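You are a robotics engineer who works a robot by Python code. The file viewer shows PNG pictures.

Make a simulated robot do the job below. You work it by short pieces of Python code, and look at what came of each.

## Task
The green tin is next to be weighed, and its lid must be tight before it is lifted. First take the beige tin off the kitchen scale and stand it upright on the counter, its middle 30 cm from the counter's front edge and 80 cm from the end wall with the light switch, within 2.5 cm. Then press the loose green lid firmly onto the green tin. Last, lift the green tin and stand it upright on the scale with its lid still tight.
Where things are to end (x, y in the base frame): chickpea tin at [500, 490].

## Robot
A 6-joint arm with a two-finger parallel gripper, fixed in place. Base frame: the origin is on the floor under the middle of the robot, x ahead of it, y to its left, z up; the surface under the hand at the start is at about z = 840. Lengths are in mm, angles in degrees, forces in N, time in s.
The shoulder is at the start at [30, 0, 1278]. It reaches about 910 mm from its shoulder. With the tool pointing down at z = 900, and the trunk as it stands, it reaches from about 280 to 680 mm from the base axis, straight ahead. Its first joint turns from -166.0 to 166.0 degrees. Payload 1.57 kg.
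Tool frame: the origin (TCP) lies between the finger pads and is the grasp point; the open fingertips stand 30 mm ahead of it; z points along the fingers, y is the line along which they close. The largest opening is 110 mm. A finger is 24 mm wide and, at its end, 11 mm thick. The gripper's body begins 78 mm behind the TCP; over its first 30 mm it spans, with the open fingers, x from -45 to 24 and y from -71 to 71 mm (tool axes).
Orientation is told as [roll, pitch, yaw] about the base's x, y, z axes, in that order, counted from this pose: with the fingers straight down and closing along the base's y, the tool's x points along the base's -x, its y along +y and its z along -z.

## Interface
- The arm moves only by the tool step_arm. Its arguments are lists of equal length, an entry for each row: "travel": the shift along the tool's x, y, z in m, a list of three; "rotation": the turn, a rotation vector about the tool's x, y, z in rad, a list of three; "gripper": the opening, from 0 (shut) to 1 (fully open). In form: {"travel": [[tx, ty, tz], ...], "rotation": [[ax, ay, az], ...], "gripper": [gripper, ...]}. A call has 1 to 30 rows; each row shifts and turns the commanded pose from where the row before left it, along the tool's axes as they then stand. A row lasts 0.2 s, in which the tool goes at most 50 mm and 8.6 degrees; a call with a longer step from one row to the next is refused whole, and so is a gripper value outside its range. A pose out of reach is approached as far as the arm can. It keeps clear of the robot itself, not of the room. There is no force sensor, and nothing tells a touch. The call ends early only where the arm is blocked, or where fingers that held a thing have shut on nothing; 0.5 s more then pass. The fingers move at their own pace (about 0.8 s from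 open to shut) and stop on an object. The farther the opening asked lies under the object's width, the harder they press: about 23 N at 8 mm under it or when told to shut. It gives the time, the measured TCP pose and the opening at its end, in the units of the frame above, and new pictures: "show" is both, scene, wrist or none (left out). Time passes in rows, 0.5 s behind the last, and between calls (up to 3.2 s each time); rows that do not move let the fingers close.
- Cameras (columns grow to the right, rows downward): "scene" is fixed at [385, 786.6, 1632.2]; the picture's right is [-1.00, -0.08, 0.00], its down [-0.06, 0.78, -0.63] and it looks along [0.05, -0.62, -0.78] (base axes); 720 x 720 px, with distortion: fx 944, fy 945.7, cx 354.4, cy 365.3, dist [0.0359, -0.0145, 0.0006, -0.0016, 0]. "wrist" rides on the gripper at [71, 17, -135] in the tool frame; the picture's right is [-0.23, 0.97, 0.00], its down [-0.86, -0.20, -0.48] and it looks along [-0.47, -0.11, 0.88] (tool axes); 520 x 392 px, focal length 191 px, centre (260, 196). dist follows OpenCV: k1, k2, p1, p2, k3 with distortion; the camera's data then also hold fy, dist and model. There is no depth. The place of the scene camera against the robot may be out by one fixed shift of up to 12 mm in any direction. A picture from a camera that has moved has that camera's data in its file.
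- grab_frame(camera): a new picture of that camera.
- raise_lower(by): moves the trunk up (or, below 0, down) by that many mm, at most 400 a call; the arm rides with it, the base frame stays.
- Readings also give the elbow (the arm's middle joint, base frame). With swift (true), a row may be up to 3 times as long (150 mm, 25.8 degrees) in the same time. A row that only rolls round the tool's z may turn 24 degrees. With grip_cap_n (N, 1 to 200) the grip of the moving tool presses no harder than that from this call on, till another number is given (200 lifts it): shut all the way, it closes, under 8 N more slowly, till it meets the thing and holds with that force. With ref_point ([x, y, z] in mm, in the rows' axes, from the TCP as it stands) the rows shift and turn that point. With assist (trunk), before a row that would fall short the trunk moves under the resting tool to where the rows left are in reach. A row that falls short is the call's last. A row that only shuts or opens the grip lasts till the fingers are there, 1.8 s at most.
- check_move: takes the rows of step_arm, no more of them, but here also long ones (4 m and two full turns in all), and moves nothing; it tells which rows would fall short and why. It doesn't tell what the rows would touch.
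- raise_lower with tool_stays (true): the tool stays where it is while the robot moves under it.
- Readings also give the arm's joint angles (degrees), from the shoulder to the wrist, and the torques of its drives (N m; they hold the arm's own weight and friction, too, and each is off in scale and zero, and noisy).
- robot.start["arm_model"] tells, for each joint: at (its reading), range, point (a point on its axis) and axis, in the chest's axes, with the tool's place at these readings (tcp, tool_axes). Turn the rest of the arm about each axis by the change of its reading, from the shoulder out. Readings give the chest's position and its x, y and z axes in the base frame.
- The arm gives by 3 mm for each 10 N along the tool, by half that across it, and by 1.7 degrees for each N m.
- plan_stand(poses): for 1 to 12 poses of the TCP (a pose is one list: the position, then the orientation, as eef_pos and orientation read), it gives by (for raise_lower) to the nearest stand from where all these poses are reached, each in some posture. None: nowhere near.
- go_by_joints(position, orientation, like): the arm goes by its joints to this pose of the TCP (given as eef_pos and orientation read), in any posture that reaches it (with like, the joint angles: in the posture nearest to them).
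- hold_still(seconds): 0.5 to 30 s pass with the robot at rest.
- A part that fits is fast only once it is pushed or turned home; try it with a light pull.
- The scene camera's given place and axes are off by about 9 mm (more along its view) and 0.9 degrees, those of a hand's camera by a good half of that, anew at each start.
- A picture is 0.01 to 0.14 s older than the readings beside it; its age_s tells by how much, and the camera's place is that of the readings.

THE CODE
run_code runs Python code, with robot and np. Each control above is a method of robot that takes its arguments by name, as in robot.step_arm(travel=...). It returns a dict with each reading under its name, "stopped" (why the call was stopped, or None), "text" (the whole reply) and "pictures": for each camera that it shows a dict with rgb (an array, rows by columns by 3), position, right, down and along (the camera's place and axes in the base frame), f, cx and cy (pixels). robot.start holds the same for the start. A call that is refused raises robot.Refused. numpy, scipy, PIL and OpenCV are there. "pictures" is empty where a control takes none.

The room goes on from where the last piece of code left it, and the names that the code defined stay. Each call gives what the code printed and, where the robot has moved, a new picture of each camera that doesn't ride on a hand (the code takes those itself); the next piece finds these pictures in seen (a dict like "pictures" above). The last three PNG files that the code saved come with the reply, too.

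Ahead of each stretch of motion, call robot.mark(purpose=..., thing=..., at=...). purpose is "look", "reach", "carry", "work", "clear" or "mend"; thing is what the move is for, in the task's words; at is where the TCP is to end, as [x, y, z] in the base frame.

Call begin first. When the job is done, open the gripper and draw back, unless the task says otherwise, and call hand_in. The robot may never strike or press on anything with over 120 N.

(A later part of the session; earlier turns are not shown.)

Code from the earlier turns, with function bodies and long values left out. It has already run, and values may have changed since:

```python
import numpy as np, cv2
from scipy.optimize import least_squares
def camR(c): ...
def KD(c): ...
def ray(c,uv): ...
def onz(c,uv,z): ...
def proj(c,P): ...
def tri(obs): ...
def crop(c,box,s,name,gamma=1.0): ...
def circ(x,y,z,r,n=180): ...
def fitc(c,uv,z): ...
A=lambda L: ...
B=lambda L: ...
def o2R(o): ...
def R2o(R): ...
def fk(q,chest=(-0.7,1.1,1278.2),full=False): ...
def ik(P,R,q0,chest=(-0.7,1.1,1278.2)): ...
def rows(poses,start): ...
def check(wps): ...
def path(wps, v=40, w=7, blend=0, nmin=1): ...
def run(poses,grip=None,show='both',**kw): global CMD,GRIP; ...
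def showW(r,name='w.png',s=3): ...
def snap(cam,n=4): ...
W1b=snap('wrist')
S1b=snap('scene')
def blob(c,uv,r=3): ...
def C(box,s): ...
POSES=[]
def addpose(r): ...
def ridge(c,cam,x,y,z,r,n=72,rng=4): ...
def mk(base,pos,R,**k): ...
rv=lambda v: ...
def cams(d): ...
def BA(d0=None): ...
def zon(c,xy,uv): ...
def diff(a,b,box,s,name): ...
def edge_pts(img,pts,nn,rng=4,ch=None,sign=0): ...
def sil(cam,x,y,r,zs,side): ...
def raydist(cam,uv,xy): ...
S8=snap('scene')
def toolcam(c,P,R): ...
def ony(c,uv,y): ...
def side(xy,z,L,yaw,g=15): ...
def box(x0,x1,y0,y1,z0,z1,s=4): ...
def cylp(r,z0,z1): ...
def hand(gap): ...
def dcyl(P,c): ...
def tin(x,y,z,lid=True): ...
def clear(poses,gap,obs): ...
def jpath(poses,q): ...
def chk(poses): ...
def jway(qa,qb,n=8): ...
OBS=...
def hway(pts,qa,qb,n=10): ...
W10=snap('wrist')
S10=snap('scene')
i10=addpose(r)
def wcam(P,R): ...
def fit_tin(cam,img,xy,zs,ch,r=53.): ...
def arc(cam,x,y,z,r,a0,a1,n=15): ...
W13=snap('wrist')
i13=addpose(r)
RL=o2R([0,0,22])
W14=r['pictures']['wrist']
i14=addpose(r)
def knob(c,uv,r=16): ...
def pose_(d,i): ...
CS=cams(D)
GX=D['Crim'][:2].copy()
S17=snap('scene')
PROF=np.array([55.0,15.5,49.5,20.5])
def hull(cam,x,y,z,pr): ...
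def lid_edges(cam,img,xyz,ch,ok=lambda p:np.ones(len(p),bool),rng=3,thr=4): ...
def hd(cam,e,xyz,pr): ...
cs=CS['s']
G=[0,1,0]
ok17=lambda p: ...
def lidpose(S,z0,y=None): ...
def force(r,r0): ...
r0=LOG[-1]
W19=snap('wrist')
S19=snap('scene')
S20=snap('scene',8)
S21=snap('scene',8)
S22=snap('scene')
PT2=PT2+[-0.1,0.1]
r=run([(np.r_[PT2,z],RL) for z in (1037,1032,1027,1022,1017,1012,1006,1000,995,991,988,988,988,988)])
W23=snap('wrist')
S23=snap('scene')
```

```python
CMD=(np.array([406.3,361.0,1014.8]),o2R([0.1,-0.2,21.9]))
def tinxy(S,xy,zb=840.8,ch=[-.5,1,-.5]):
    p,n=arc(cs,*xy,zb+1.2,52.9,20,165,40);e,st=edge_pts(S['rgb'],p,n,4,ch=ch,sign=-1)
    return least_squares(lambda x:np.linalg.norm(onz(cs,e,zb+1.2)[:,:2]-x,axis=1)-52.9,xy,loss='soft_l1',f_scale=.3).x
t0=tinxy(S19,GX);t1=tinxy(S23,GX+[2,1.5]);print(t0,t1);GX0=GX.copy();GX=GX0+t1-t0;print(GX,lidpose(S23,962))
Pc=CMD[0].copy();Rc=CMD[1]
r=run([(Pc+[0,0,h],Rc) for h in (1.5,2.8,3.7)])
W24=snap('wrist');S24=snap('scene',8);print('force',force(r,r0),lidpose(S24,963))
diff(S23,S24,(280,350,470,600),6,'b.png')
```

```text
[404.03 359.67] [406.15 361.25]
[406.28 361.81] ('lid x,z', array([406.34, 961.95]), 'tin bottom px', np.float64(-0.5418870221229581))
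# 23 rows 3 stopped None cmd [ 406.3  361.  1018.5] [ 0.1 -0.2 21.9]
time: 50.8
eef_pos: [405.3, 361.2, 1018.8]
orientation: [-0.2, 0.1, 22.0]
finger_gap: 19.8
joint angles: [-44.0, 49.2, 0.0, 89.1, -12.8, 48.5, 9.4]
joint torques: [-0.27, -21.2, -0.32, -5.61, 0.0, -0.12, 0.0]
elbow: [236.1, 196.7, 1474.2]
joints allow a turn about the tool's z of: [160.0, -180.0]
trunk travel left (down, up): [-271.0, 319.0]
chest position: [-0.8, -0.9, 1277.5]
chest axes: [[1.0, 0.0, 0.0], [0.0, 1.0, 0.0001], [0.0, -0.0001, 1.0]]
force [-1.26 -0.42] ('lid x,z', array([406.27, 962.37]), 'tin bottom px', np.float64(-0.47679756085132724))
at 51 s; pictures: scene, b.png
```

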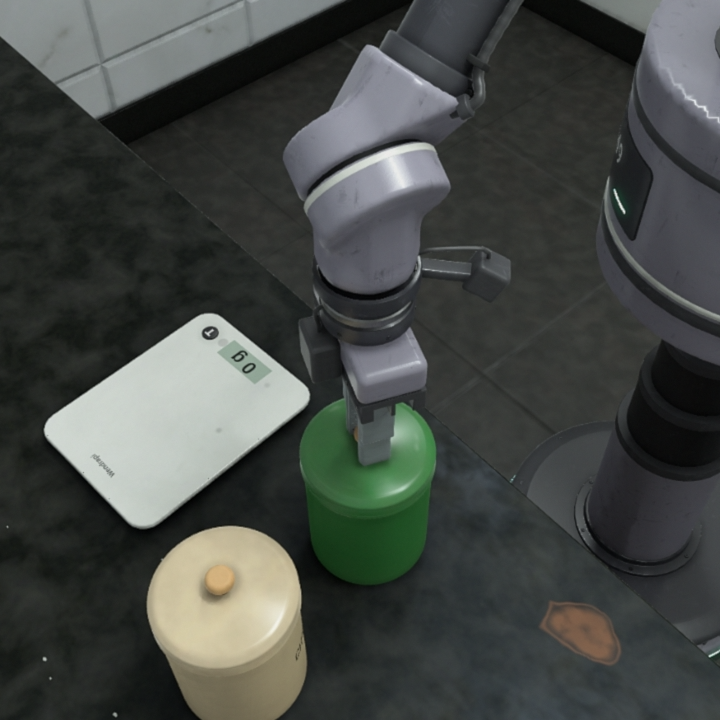

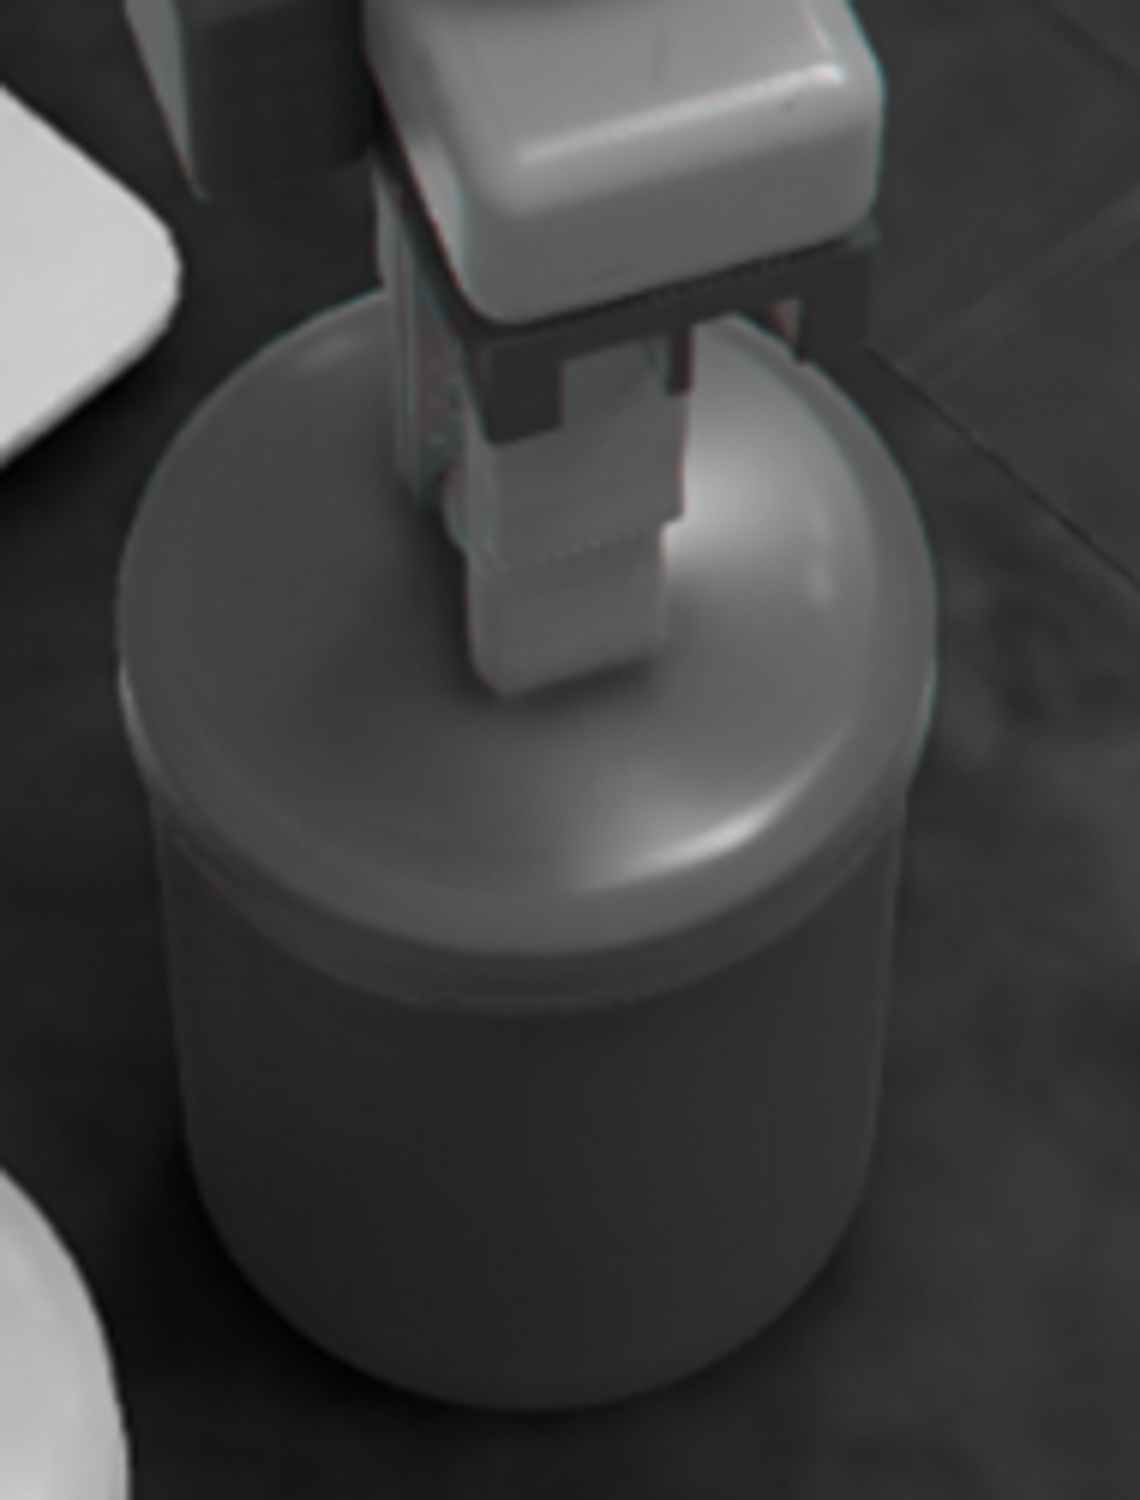

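```python
r=run([(Pc+[0,0,h],Rc) for h in (4.4,4.9)])
W25=snap('wrist');S25=snap('scene',8);print('force',force(r,r0),lidpose(S25,963))
diff(S23,S25,(280,350,470,600),6,'b.png')
```

```text
# 24 rows 2 stopped None cmd [ 406.3  361.  1019.7] [ 0.1 -0.2 21.9]
time: 51.3
eef_pos: [405.5, 362.2, 1018.9]
orientation: [-0.1, 0.1, 22.0]
finger_gap: 19.8
joint angles: [-44.0, 49.1, 0.0, 89.2, -12.7, 48.5, 9.3]
joint torques: [-0.7, -20.67, -0.89, -5.74, 0.04, -0.01, 0.07]
elbow: [235.0, 195.7, 1473.2]
joints allow a turn about the tool's z of: [160.0, -180.0]
trunk travel left (down, up): [-271.0, 319.0]
chest position: [-0.8, -0.8, 1277.6]
chest axes: [[1.0, 0.0, 0.0], [0.0, 1.0, 0.0], [0.0, 0.0, 1.0]]
force [-0.25 -0.97] ('lid x,z', array([406.38, 963.43]), 'tin bottom px', np.float64(-0.4200038091352552))
at 51 s; pictures: scene, b.png
```

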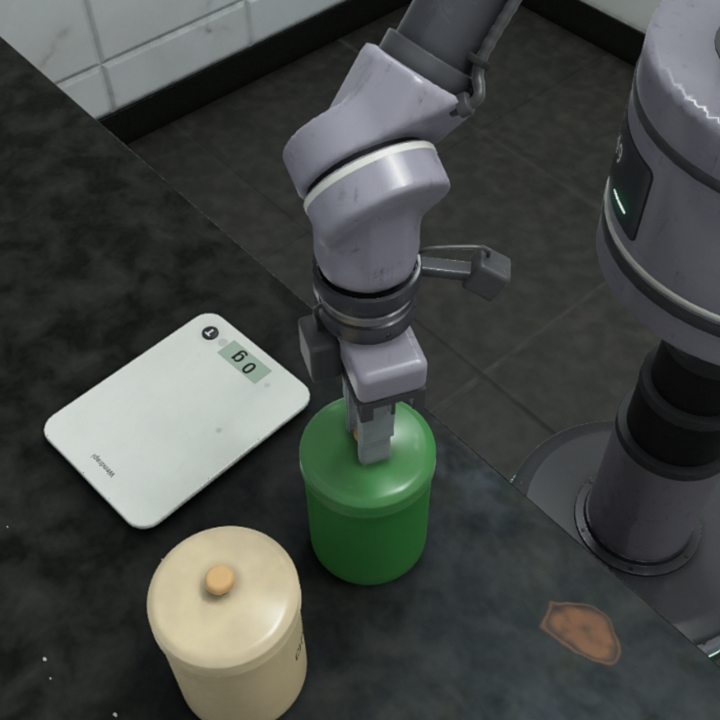

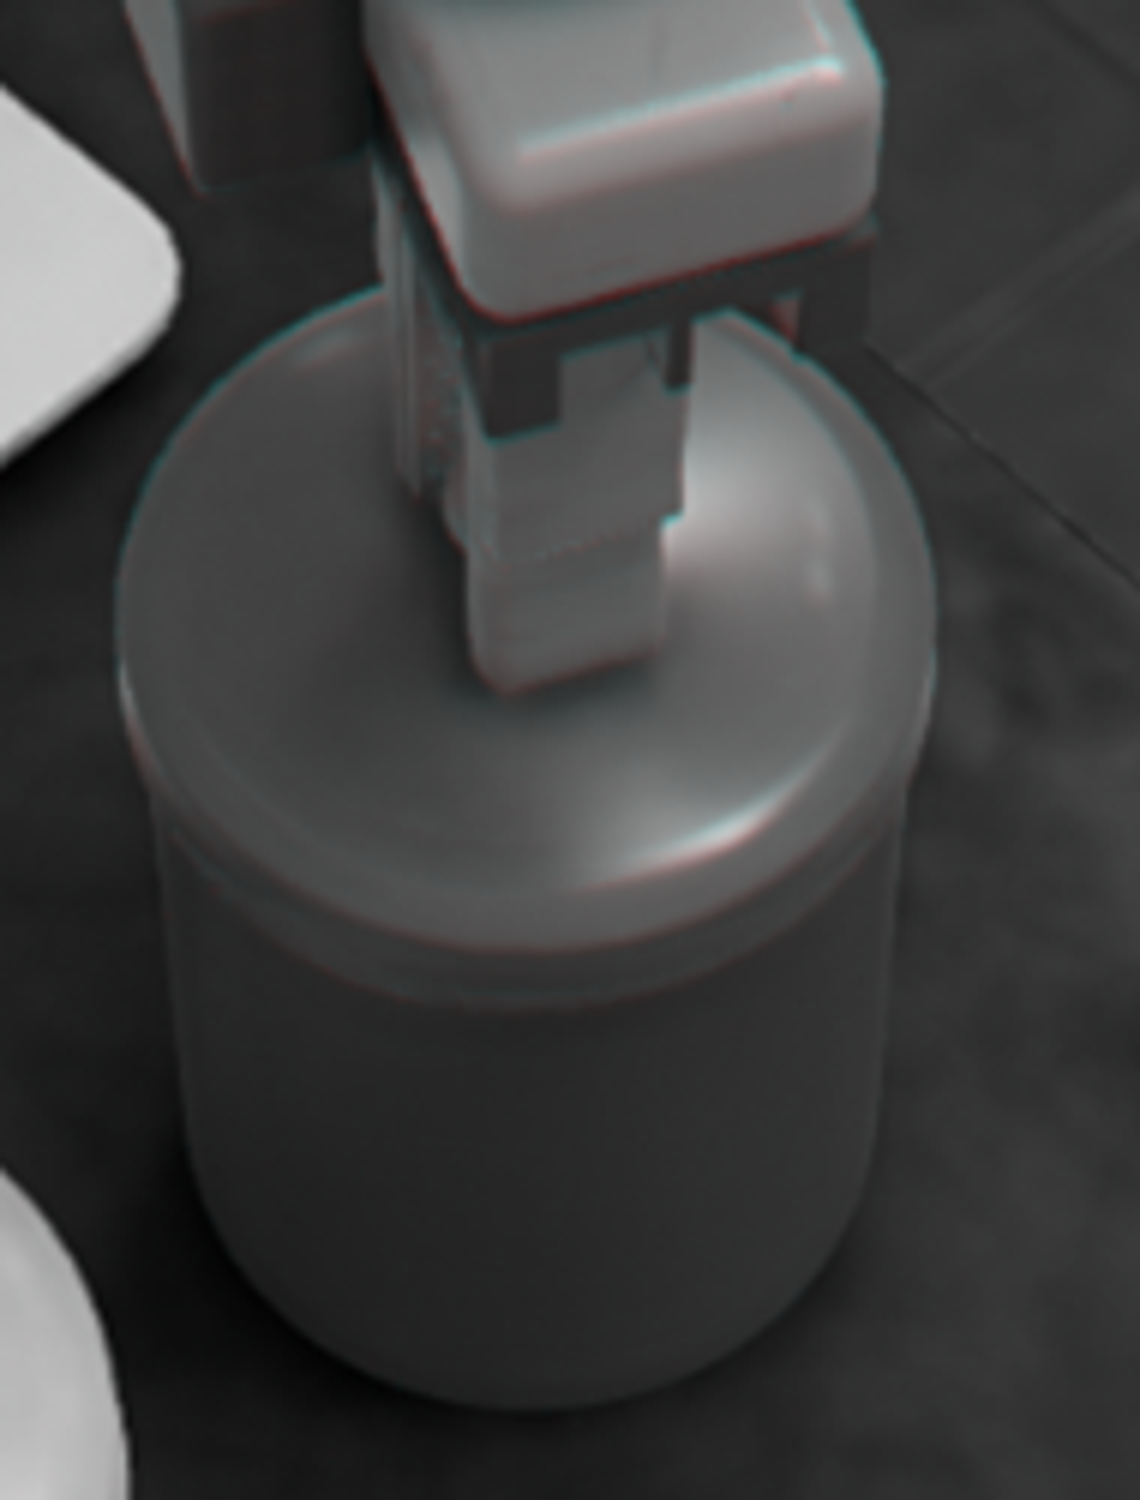

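```python
crop(W14,(170,60,360,250),7,'a.png',0.7);crop(W10,(205,195,335,245),11,'b.png',0.7)
crop(S25,(135,515,320,720),7,'c.png')
def beige_lid(S,xy,zb):
    p,n=arc(cs,*xy,zb+121.2+PROF[1],PROF[0],70,140);ef,st=edge_pts(S['rgb'],p,n,3.5,ch=G,sign=-1)
    c=proj(cs,[*xy,zb+137])[0]
    e=lid_edges(cs,S['rgb'],[*xy,zb+121.2],G,lambda p:(p[:,1]<c[1]+5)&~((p[:,0]>195)&(p[:,1]<400)))
    return least_squares(lambda x:np.r_[hd(cs,e,[*x,zb+121.2],PROF),np.linalg.norm(onz(cs,ef,zb+121.2+PROF[1])[:,:2]-x,axis=1)-PROF[0]],xy,loss='soft_l1',f_scale=.3).x
print('start',beige_lid(S1b,[613.5,260],858.6),'after',beige_lid(S10,[613.5,260],858.6),'now',beige_lid(S25,[503,492.4],840.8))
for i,Wi in ((i13,W13),(i14,W14)):
    P,R,_=POSES[i];cw=wcam(P,R);print(fit_tin(cw,Wi['rgb'],np.array([503,493.]),np.arange(850,930,8.),[1,0,-1])[0])
```

```text
start [613.13 260.17] after [614.17 258.82] now [503.19 492.37]
1 [52.15 52.12 52.12 52.17 52.28 52.23 52.66 51.52 52.36 52.2 ] [6. 6. 5. 6. 6. 6. 6. 2. 4. 5.]
-1 [54.49 54.44 54.51 54.43 54.37 54.31 54.16 54.01 53.95 54.05] [8. 8. 8. 9. 8. 8. 7. 6. 4. 4.]
[502.61 494.26]
1 [52.9  52.8  53.15 52.79 52.95 53.   53.31 52.84 52.06 52.86] [7. 8. 8. 8. 8. 9. 9. 7. 8. 9.]
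-1 [53.38 53.42 53.44 53.25 53.38 53.46 53.04 53.08 52.79 53.28] [9. 9. 9. 9. 9. 9. 9. 8. 9. 7.]
[502.68 493.28]
at 51 s; pictures: a.png, b.png, c.png
```

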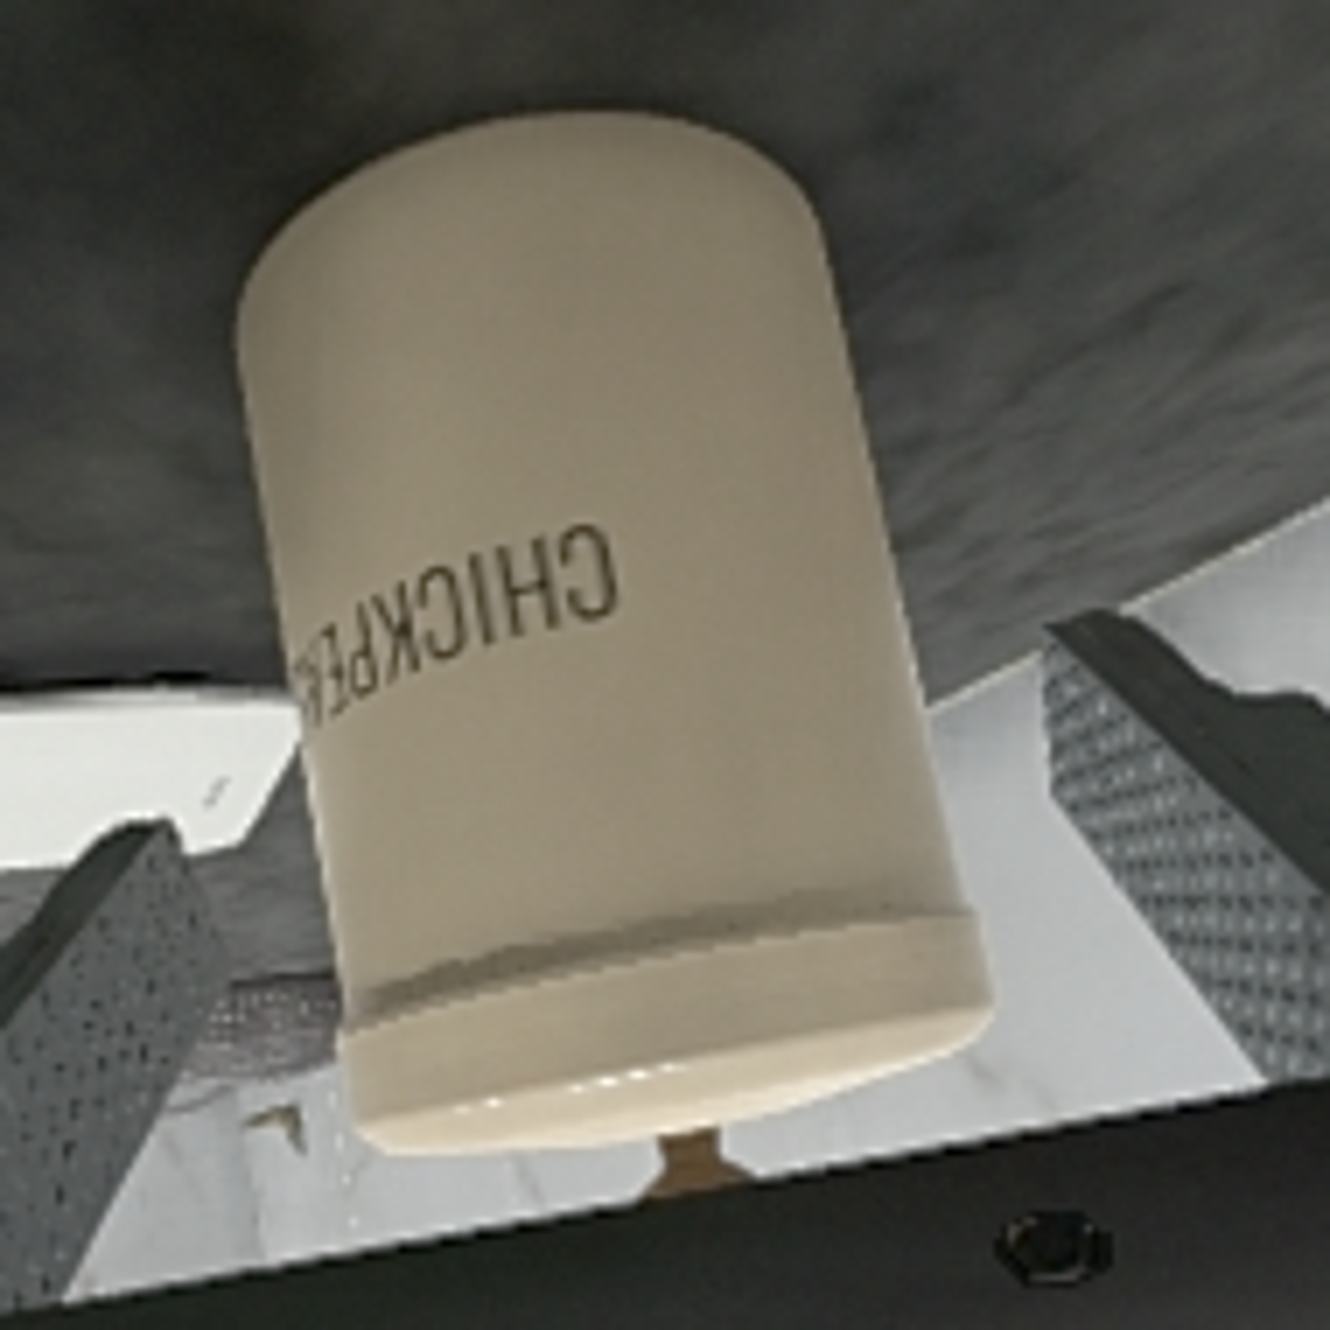

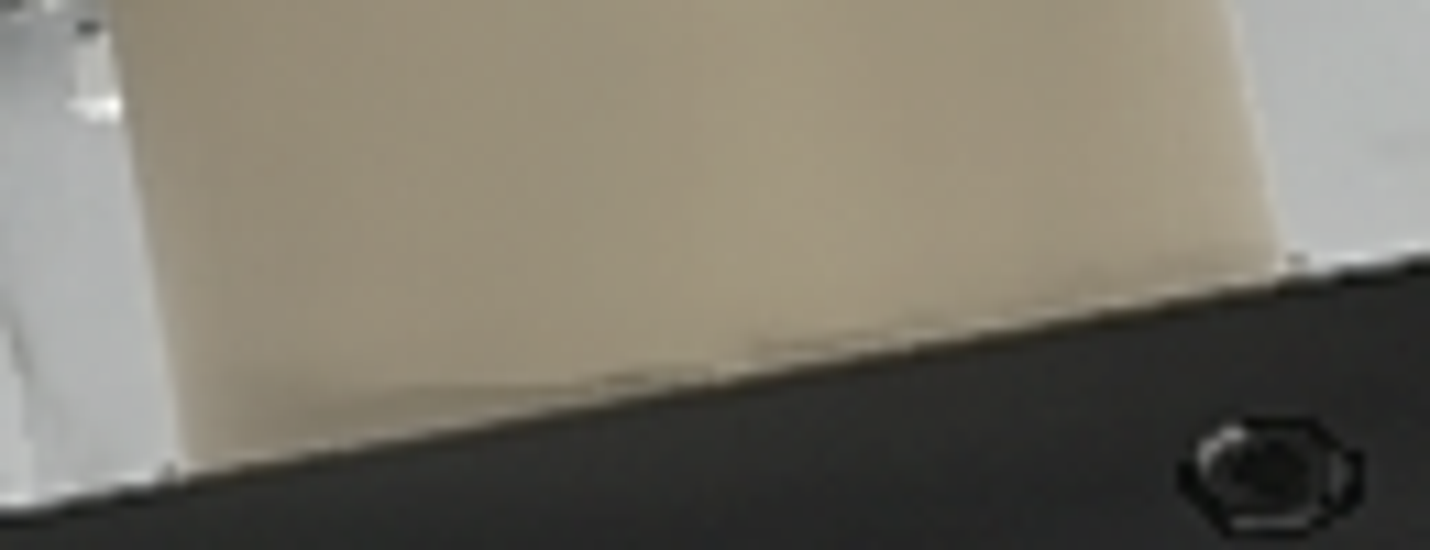

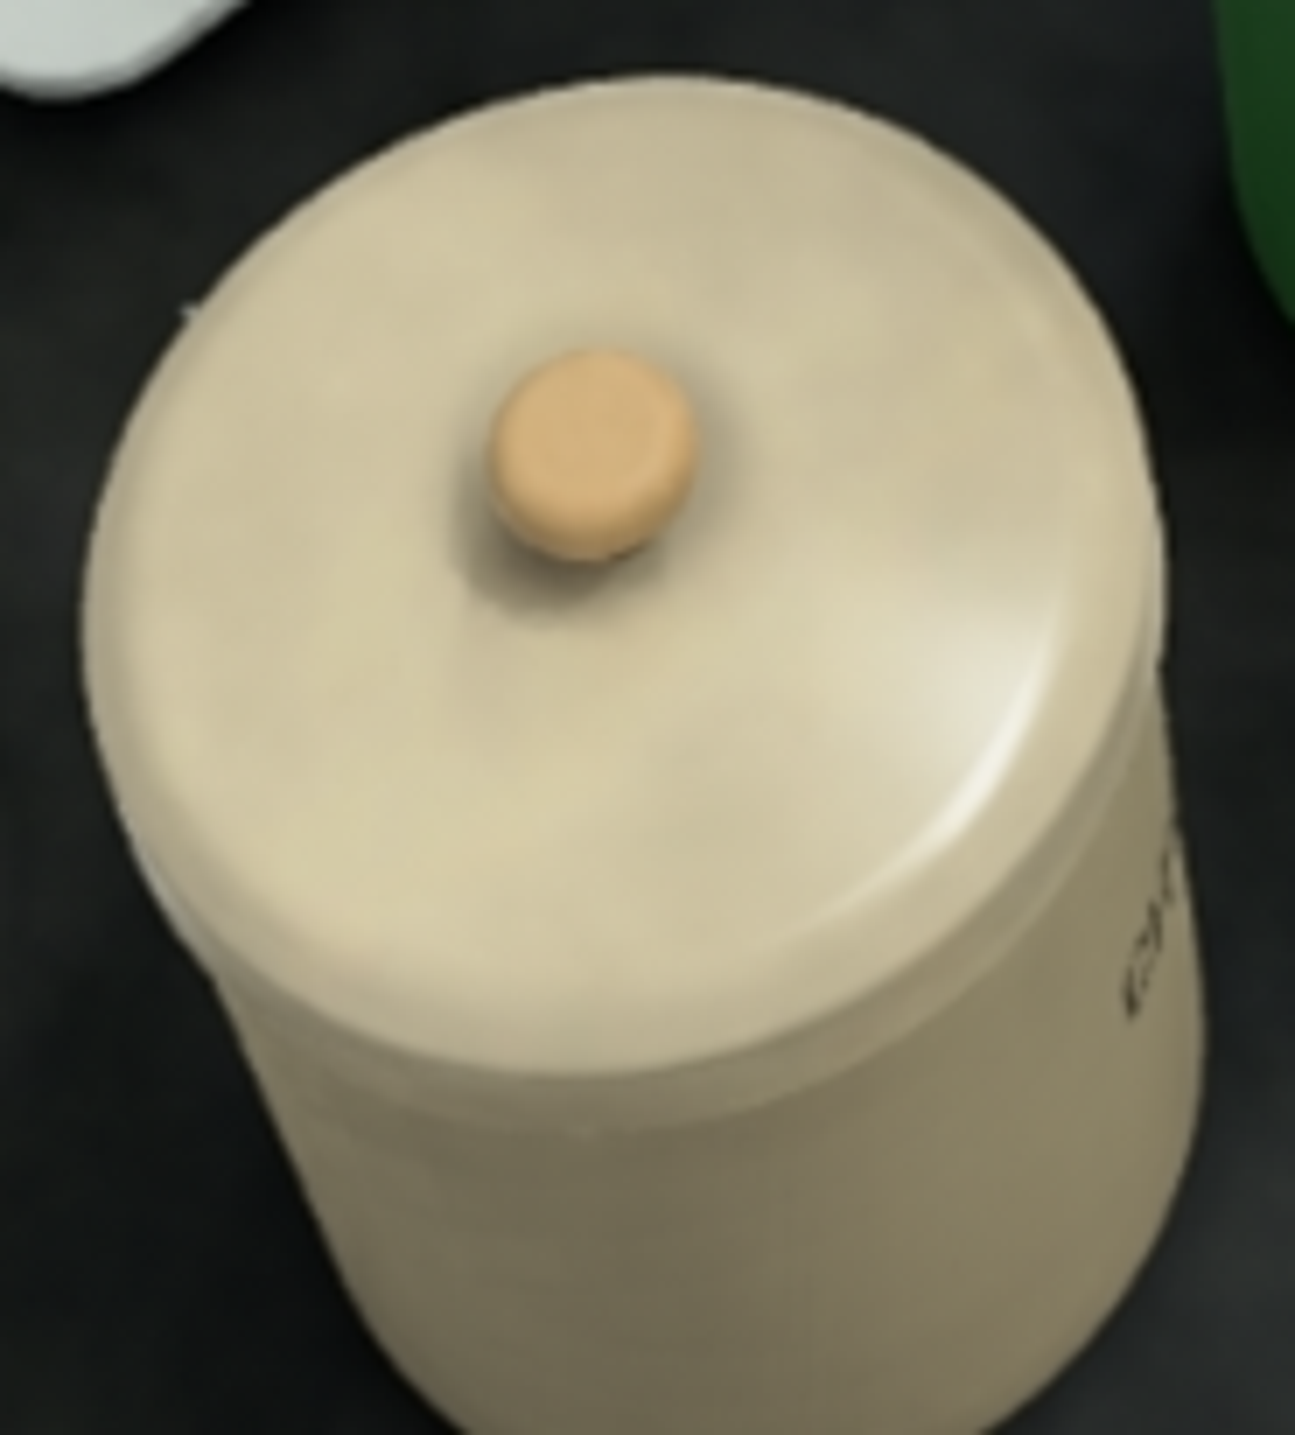

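```python
P,R,_=POSES[i14];cw=wcam(P,R);xy=np.array([502.68,493.28])
def oncyl(cam,uv,xy,r):
    d=ray(cam,uv);o=cam['position'][:2]-xy;a=(d[:,:2]**2).sum(1);b=d[:,:2]@o;c=o@o-r*r;t=(-b-np.sqrt(b*b-a*c))/a;return cam['position']+d*t[:,None]
for z,rr,sg,ch in((962,55.0,0,G),(977.6,55.0,0,G),(841.5,52.9,0,G)):
    t=np.radians(np.linspace(125,205,13));p=proj(cw,np.c_[xy[0]+rr*np.cos(t),xy[1]+rr*np.sin(t),0*t+z]);n=np.tile([.2,.98],(13,1))
    e,st=edge_pts(W14['rgb'],p,n,3,ch=ch,sign=1);print(z,oncyl(cw,e,xy,rr)[:,2])
for sd in(1,-1):
    for zs,rr in((np.arange(938,958,3.),53),(np.arange(965,977,2.),55)):
        p,n=sil(cw,*xy,rr,zs,sd);e,st=edge_pts(W14['rgb'],p,n,3.5,ch=[1,0,-1]);print(sd,raydist(cw,e,xy))
# the same at the start, wrist picture 1
cw=CS[1];xy=np.array([613.3,260.1])
for z,rr in((979.8,55.0),(995.4,55.0),(859.3,52.9)):
    t=np.radians(np.linspace(140,215,13));p=proj(cw,np.c_[xy[0]+rr*np.cos(t),xy[1]+rr*np.sin(t),0*t+z]);n=np.tile([0,1.],(13,1))
    e,st=edge_pts(W1b['rgb'],p,n,2.5,ch=G,sign=0);print(z,oncyl(cw,e,xy,rr)[:,2])
for nm,S,xy,zb in(('S1',S1b,[613.3,260.1],858.6),('S8',S8,[613.3,260.1],858.6),('S10',S10,[613.3,260.1],858.6)): print(nm,tinxy(S,np.array(xy),zb,[1,0,-1]))
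for sd in(1,-1):
    p,n=sil(cs,503,493,53,np.arange(850,950,10.),sd);e,st=edge_pts(S25['rgb'],p,n,3,ch=G);print(sd,raydist(cs,e,[503.19,492.37]))
```

```text
962 [962.   964.82 964.61 964.59 964.53 964.5  964.46 964.31 964.4  964.38 964.41 964.4  964.41]
977.6 [979.84 979.75 979.7  979.66 979.72 979.69 979.78 979.87 979.83 979.67 979.89 979.87 979.69]
841.5 [843.75 844.16 844.17 843.96 844.09 844.03 843.89 844.06 844.08 843.95 844.03 843.99 843.96]
1 [52.98 52.91 53.12 53.16 53.09 53.28 53.08]
1 [55.12 55.02 54.97 54.95 55.04 54.88]
-1 [52.34 52.44 52.09 52.15 52.22 52.35 52.02]
-1 [53.98 54.2  53.89 53.99 53.92 53.72]
979.8 [984.73 980.73 983.18 980.32 981.11 980.59 984.06 978.58 978.36 980.28 978.36 978.34 974.29]
995.4 [996.11 996.28 996.32 996.48 996.2  996.5  995.84 996.38 996.45 996.48 996.27 996.36 996.59]
859.3 [860.89 860.25 861.34 861.16 860.86 861.13 861.49 862.44 862.3  861.2  861.66 861.36 860.34]
S1 [613.29 259.45]
S8 [613.76 259.4 ]
S10 [613.76 259.44]
1 [53.35 53.33 53.32 53.3  52.73 53.07 53.22 53.27 53.24 54.39]
-1 [53.22 53.2  53.25 53.23 53.28 53.26 53.35 53.27 53.4  54.3 ]
at 51 s; pictures: none, as the robot has not moved
```

```python
print('beige skirt in W10',oncyl(CS[i10],[C((205,195),11)(170,470),C((205,195),11)(1297,262)],np.array([613.7,260.1]),55.8)[:,2]-858.6)
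Z0=3.4
robot.mark(purpose='work',thing='green lid',at=(Pc+[0,0,2]).tolist())
hs=[5,14,27,39,44,39,29,21,16,11,6,1,-3,-3,-7,-12,-16,-17,-17,-17]
r=run([(Pc+[0,0,Z0+h],Rc) for h in hs],grip=[0]*13+[0.33]*7)
W26=snap('wrist');S26=snap('scene',8);print('force',force(r,r0),lidpose(S26,962))
diff(S23,S26,(280,350,470,600),6,'b.png');diff(W23,W26,(180,70,340,220),8,'c.png')
```

```text
beige skirt in W10 [120.78 121.02]
# 25 rows 20 stopped None cmd [ 406.3  361.  1001.2] [ 0.1 -0.2 21.9]
time: 55.8
eef_pos: [406.1, 363.0, 1018.2]
orientation: [0.0, -0.1, 22.0]
finger_gap: 36.0
joint angles: [-43.9, 50.0, 0.0, 88.3, -12.8, 48.6, 9.3]
joint torques: [-0.94, 1.27, -0.33, 3.14, -0.02, -0.43, 0.15]
elbow: [237.4, 200.5, 1469.5]
joints allow a turn about the tool's z of: [160.0, -180.0]
trunk travel left (down, up): [-271.0, 319.0]
chest position: [-3.6, -2.2, 1278.9]
chest axes: [[1.0, 0.0, 0.002], [0.0, 1.0, 0.0018], [-0.002, -0.0018, 1.0]]
force [41.61 36.39] ('lid x,z', array([406.37, 961.74]), 'tin bottom px', np.float64(-0.4034404768428978))
at 56 s; pictures: scene, b.png, c.png
```

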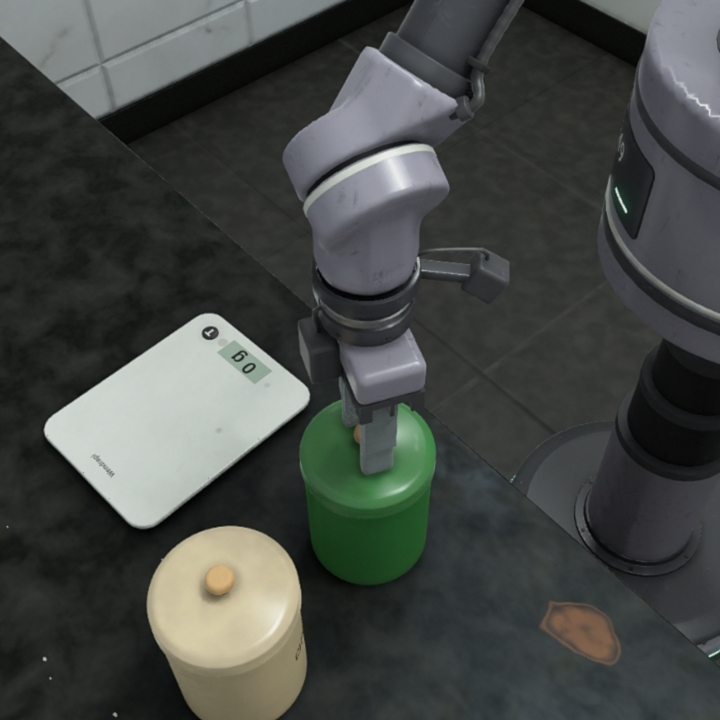

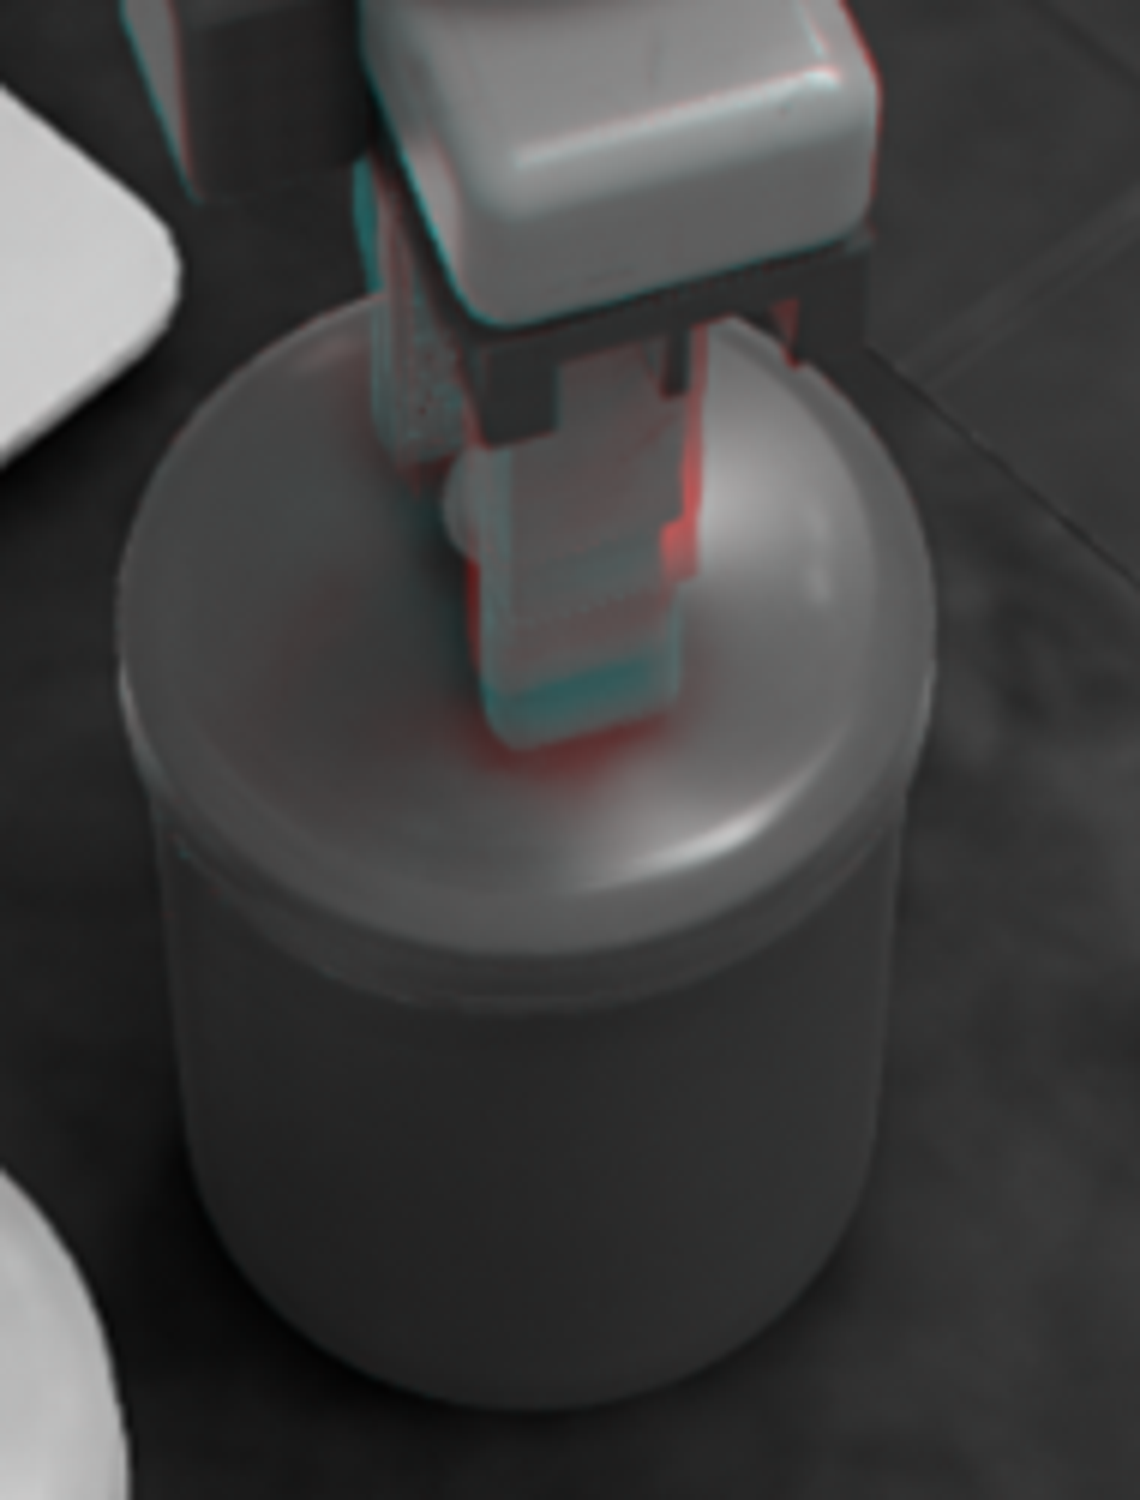

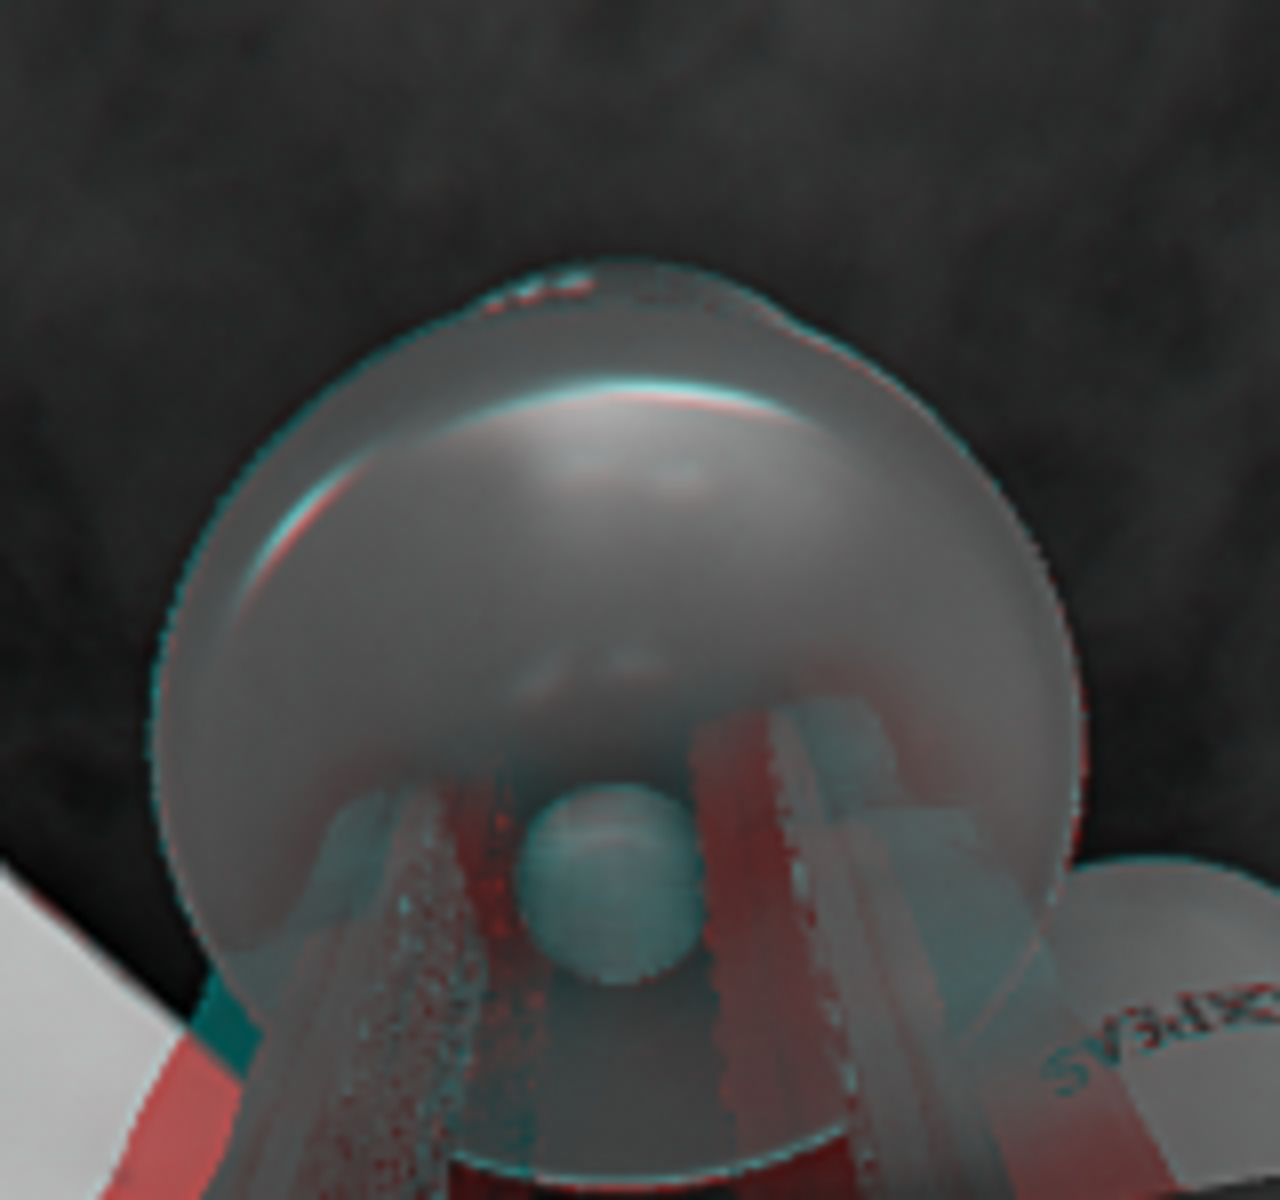

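```python
r=run([(Pc+[0,0,Z0+h],Rc) for h in (-13,-7,-2,1.5,3)])
W27=snap('wrist');S27=snap('scene',8);print('force',force(r,r0),lidpose(S27,962))
diff(S26,S27,(280,350,470,600),6,'b.png');diff(W26,W27,(180,70,340,220),8,'c.png')
```

```text
# 26 rows 5 stopped None cmd [ 406.3  361.  1021.2] [ 0.1 -0.2 21.9]
time: 57.1
eef_pos: [406.9, 362.2, 1021.3]
orientation: [-0.1, 0.1, 21.9]
finger_gap: 36.6
joint angles: [-43.9, 49.1, 0.0, 88.9, -12.9, 49.0, 9.1]
joint torques: [-0.92, -20.14, -0.4, -5.51, -0.02, 0.18, 0.02]
elbow: [236.3, 193.8, 1476.5]
joints allow a turn about the tool's z of: [160.0, -180.0]
trunk travel left (down, up): [-271.0, 319.0]
chest position: [0.1, -0.3, 1277.9]
chest axes: [[1.0, 0.0, 0.0], [0.0, 1.0, 0.0], [0.0, 0.0, 1.0]]
force [0.77 0.  ] ('lid x,z', array([406.36, 961.77]), 'tin bottom px', np.float64(-0.4616332070088499))
at 57 s; pictures: scene, b.png, c.png
```

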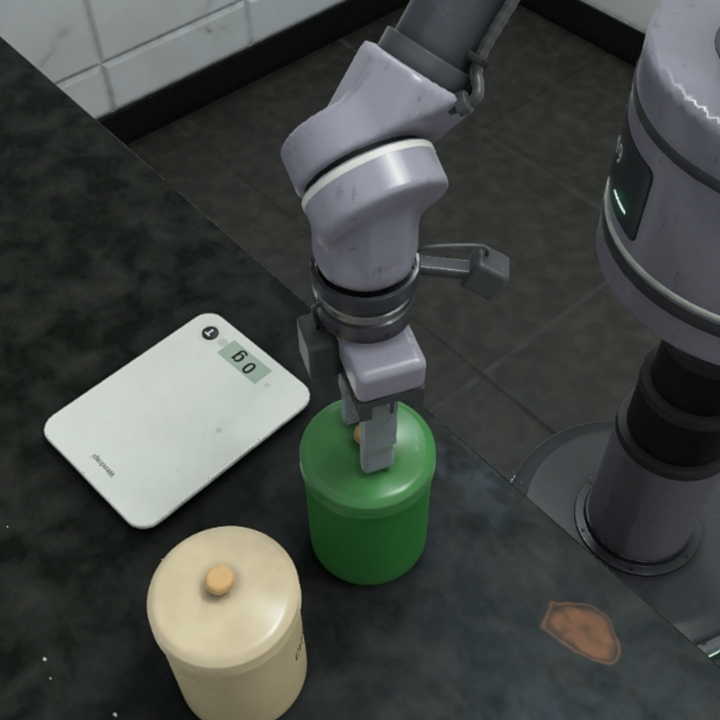

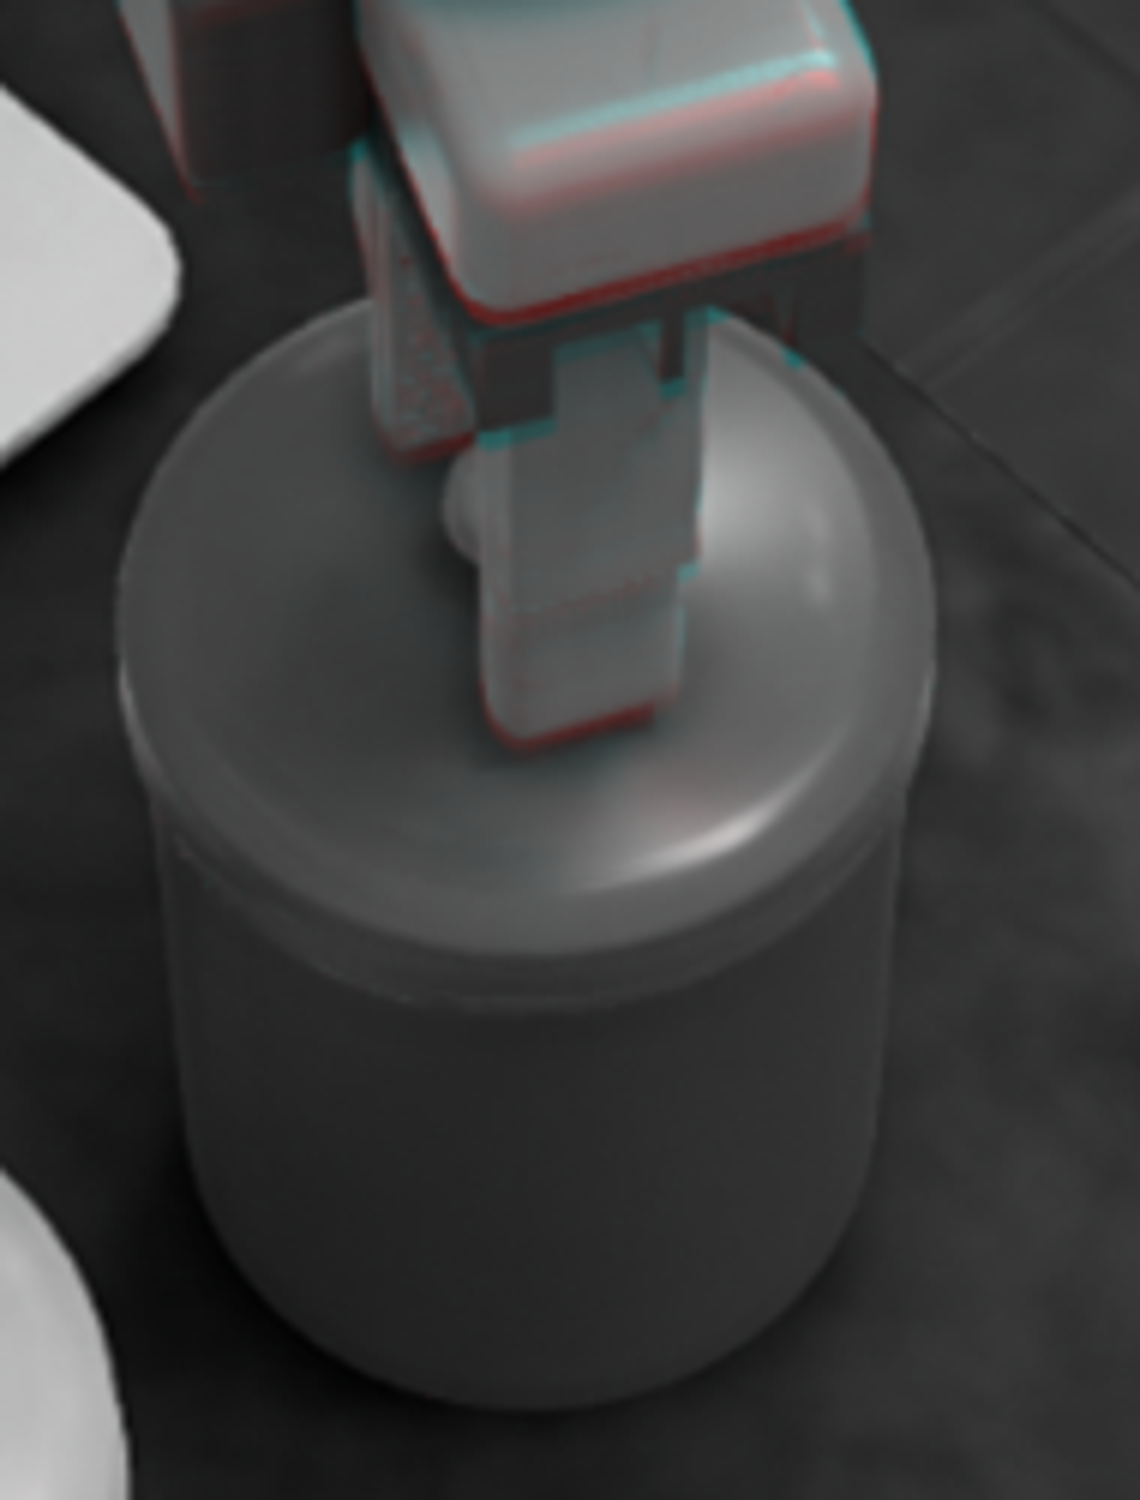

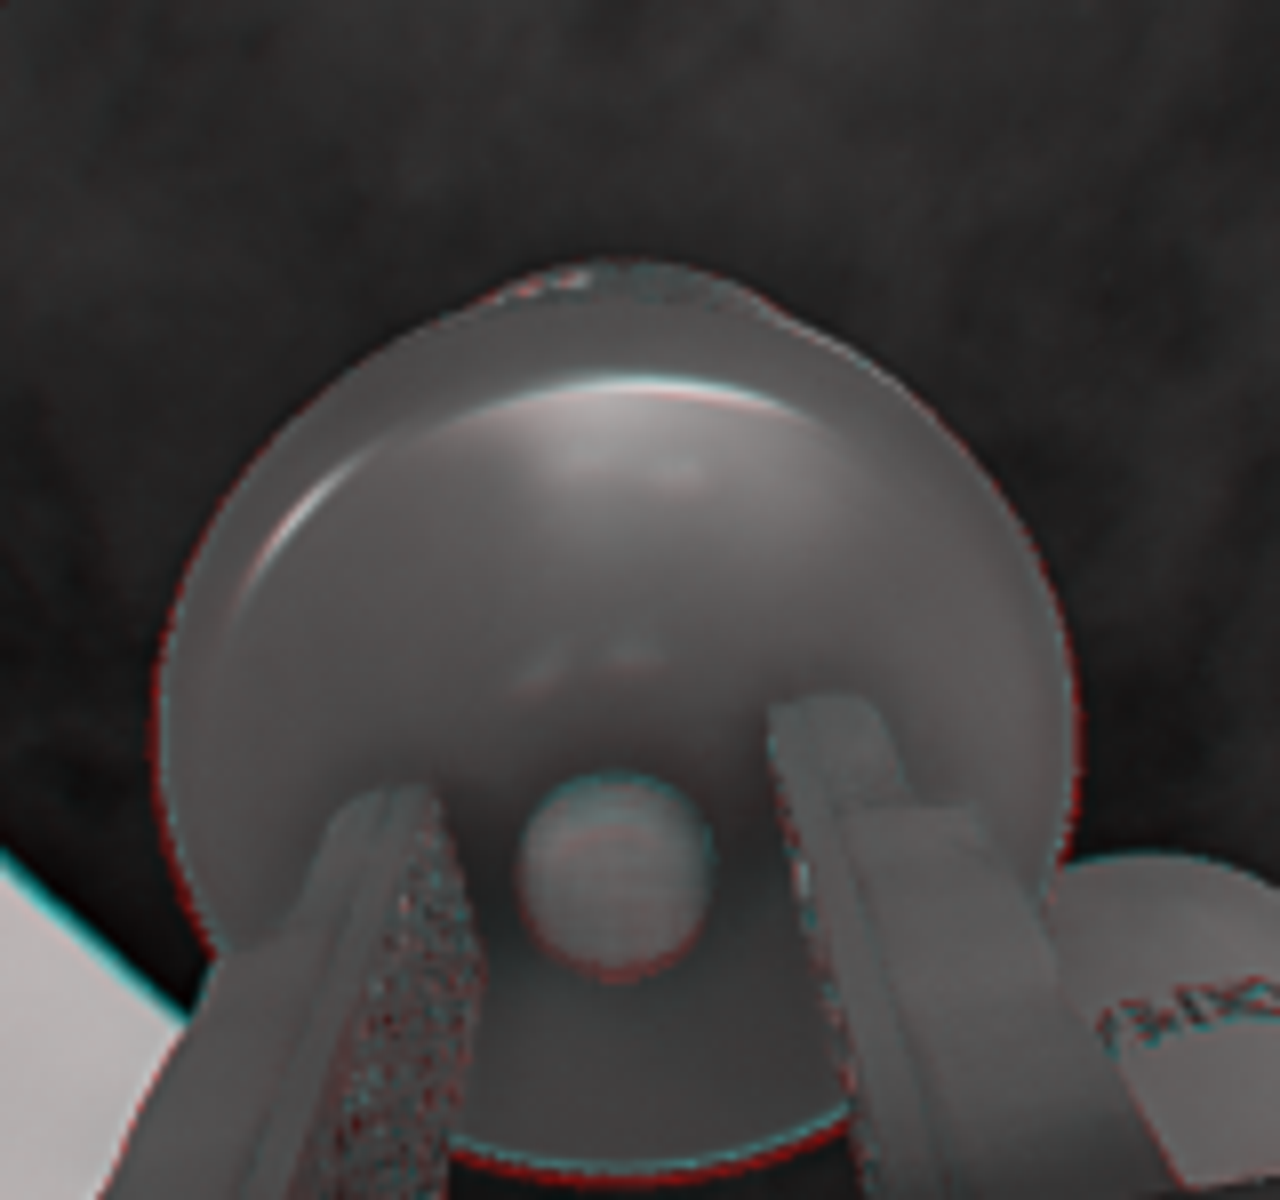

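```python
CMD=(np.array([407.0,362.0,1021.0]),o2R([-0.05,0.05,21.95]))
BXY=np.array([502.8,493.1]);OBS['beige']=tin(*BXY,840.8);OBS['green']=tin(*GX,840.8)
RB2=o2R([0,-15,42]);Pb=np.r_[BXY,988.9]-RB2@[11.5,0,30]
ps=path([(CMD[0]+[2,3,30],o2R([0,-2,24])),(Pb+[-4,-4,34],RB2),(Pb+[0,0,3],RB2)],v=28,w=5,blend=12)
pr=[(Pb+[0,0,h],RB2) for h in(-1,-5,-9,-12)]
clear(ps,37,{k:OBS[k] for k in('beige','green')});c=chk(ps+pr);print(c);assert 'every row' in c
robot.mark(purpose='mend',thing='beige lid',at=Pb.tolist())
r=run(ps+pr)
W28=snap('wrist');S28=snap('scene',8)
diff(S27,S28,(135,515,320,720),6,'b.png');showW(r)
```

```text
beige {'fing': [84, 86, 70, 53, 42, 30, 21, 13, 7, 4], 'body': [99, 99, 99, 99, 99, 99, 99, 99, 99, 91], 'cam': [99, 99, 99, 99, 99, 99, 99, 99, 99, 99]}
  green {'fing': [7, 11, 15, 35, 43, 61, 85, 99, 99, 99], 'body': [99, 99, 99, 99, 99, 99, 99, 99, 99, 99], 'cam': [99, 99, 99, 99, 99, 99, 99, 99, 99, 99]}
every row is in reach
# 27 rows 14 stopped None cmd [ 505.28  495.34 1008.85] [ -0. -15.  42.]
time: 60.0
eef_pos: [504.6, 496.0, 1019.9]
orientation: [0.0, -15.3, 41.8]
finger_gap: 36.6
joint angles: [-46.7, 67.1, 0.0, 52.5, -15.7, 52.7, -8.0]
joint torques: [-0.84, -7.36, -1.16, 0.33, 0.15, 0.97, 0.08]
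elbow: [257.5, 240.2, 1378.2]
joints allow a turn about the tool's z of: [180.0, -160.0]
trunk travel left (down, up): [-271.0, 319.0]
chest position: [-1.1, -2.4, 1277.6]
chest axes: [[1.0, 0.0, 0.0013], [0.0, 1.0, 0.0013], [-0.0013, -0.0013, 1.0]]
at 60 s; pictures: scene, b.png, w.png
```

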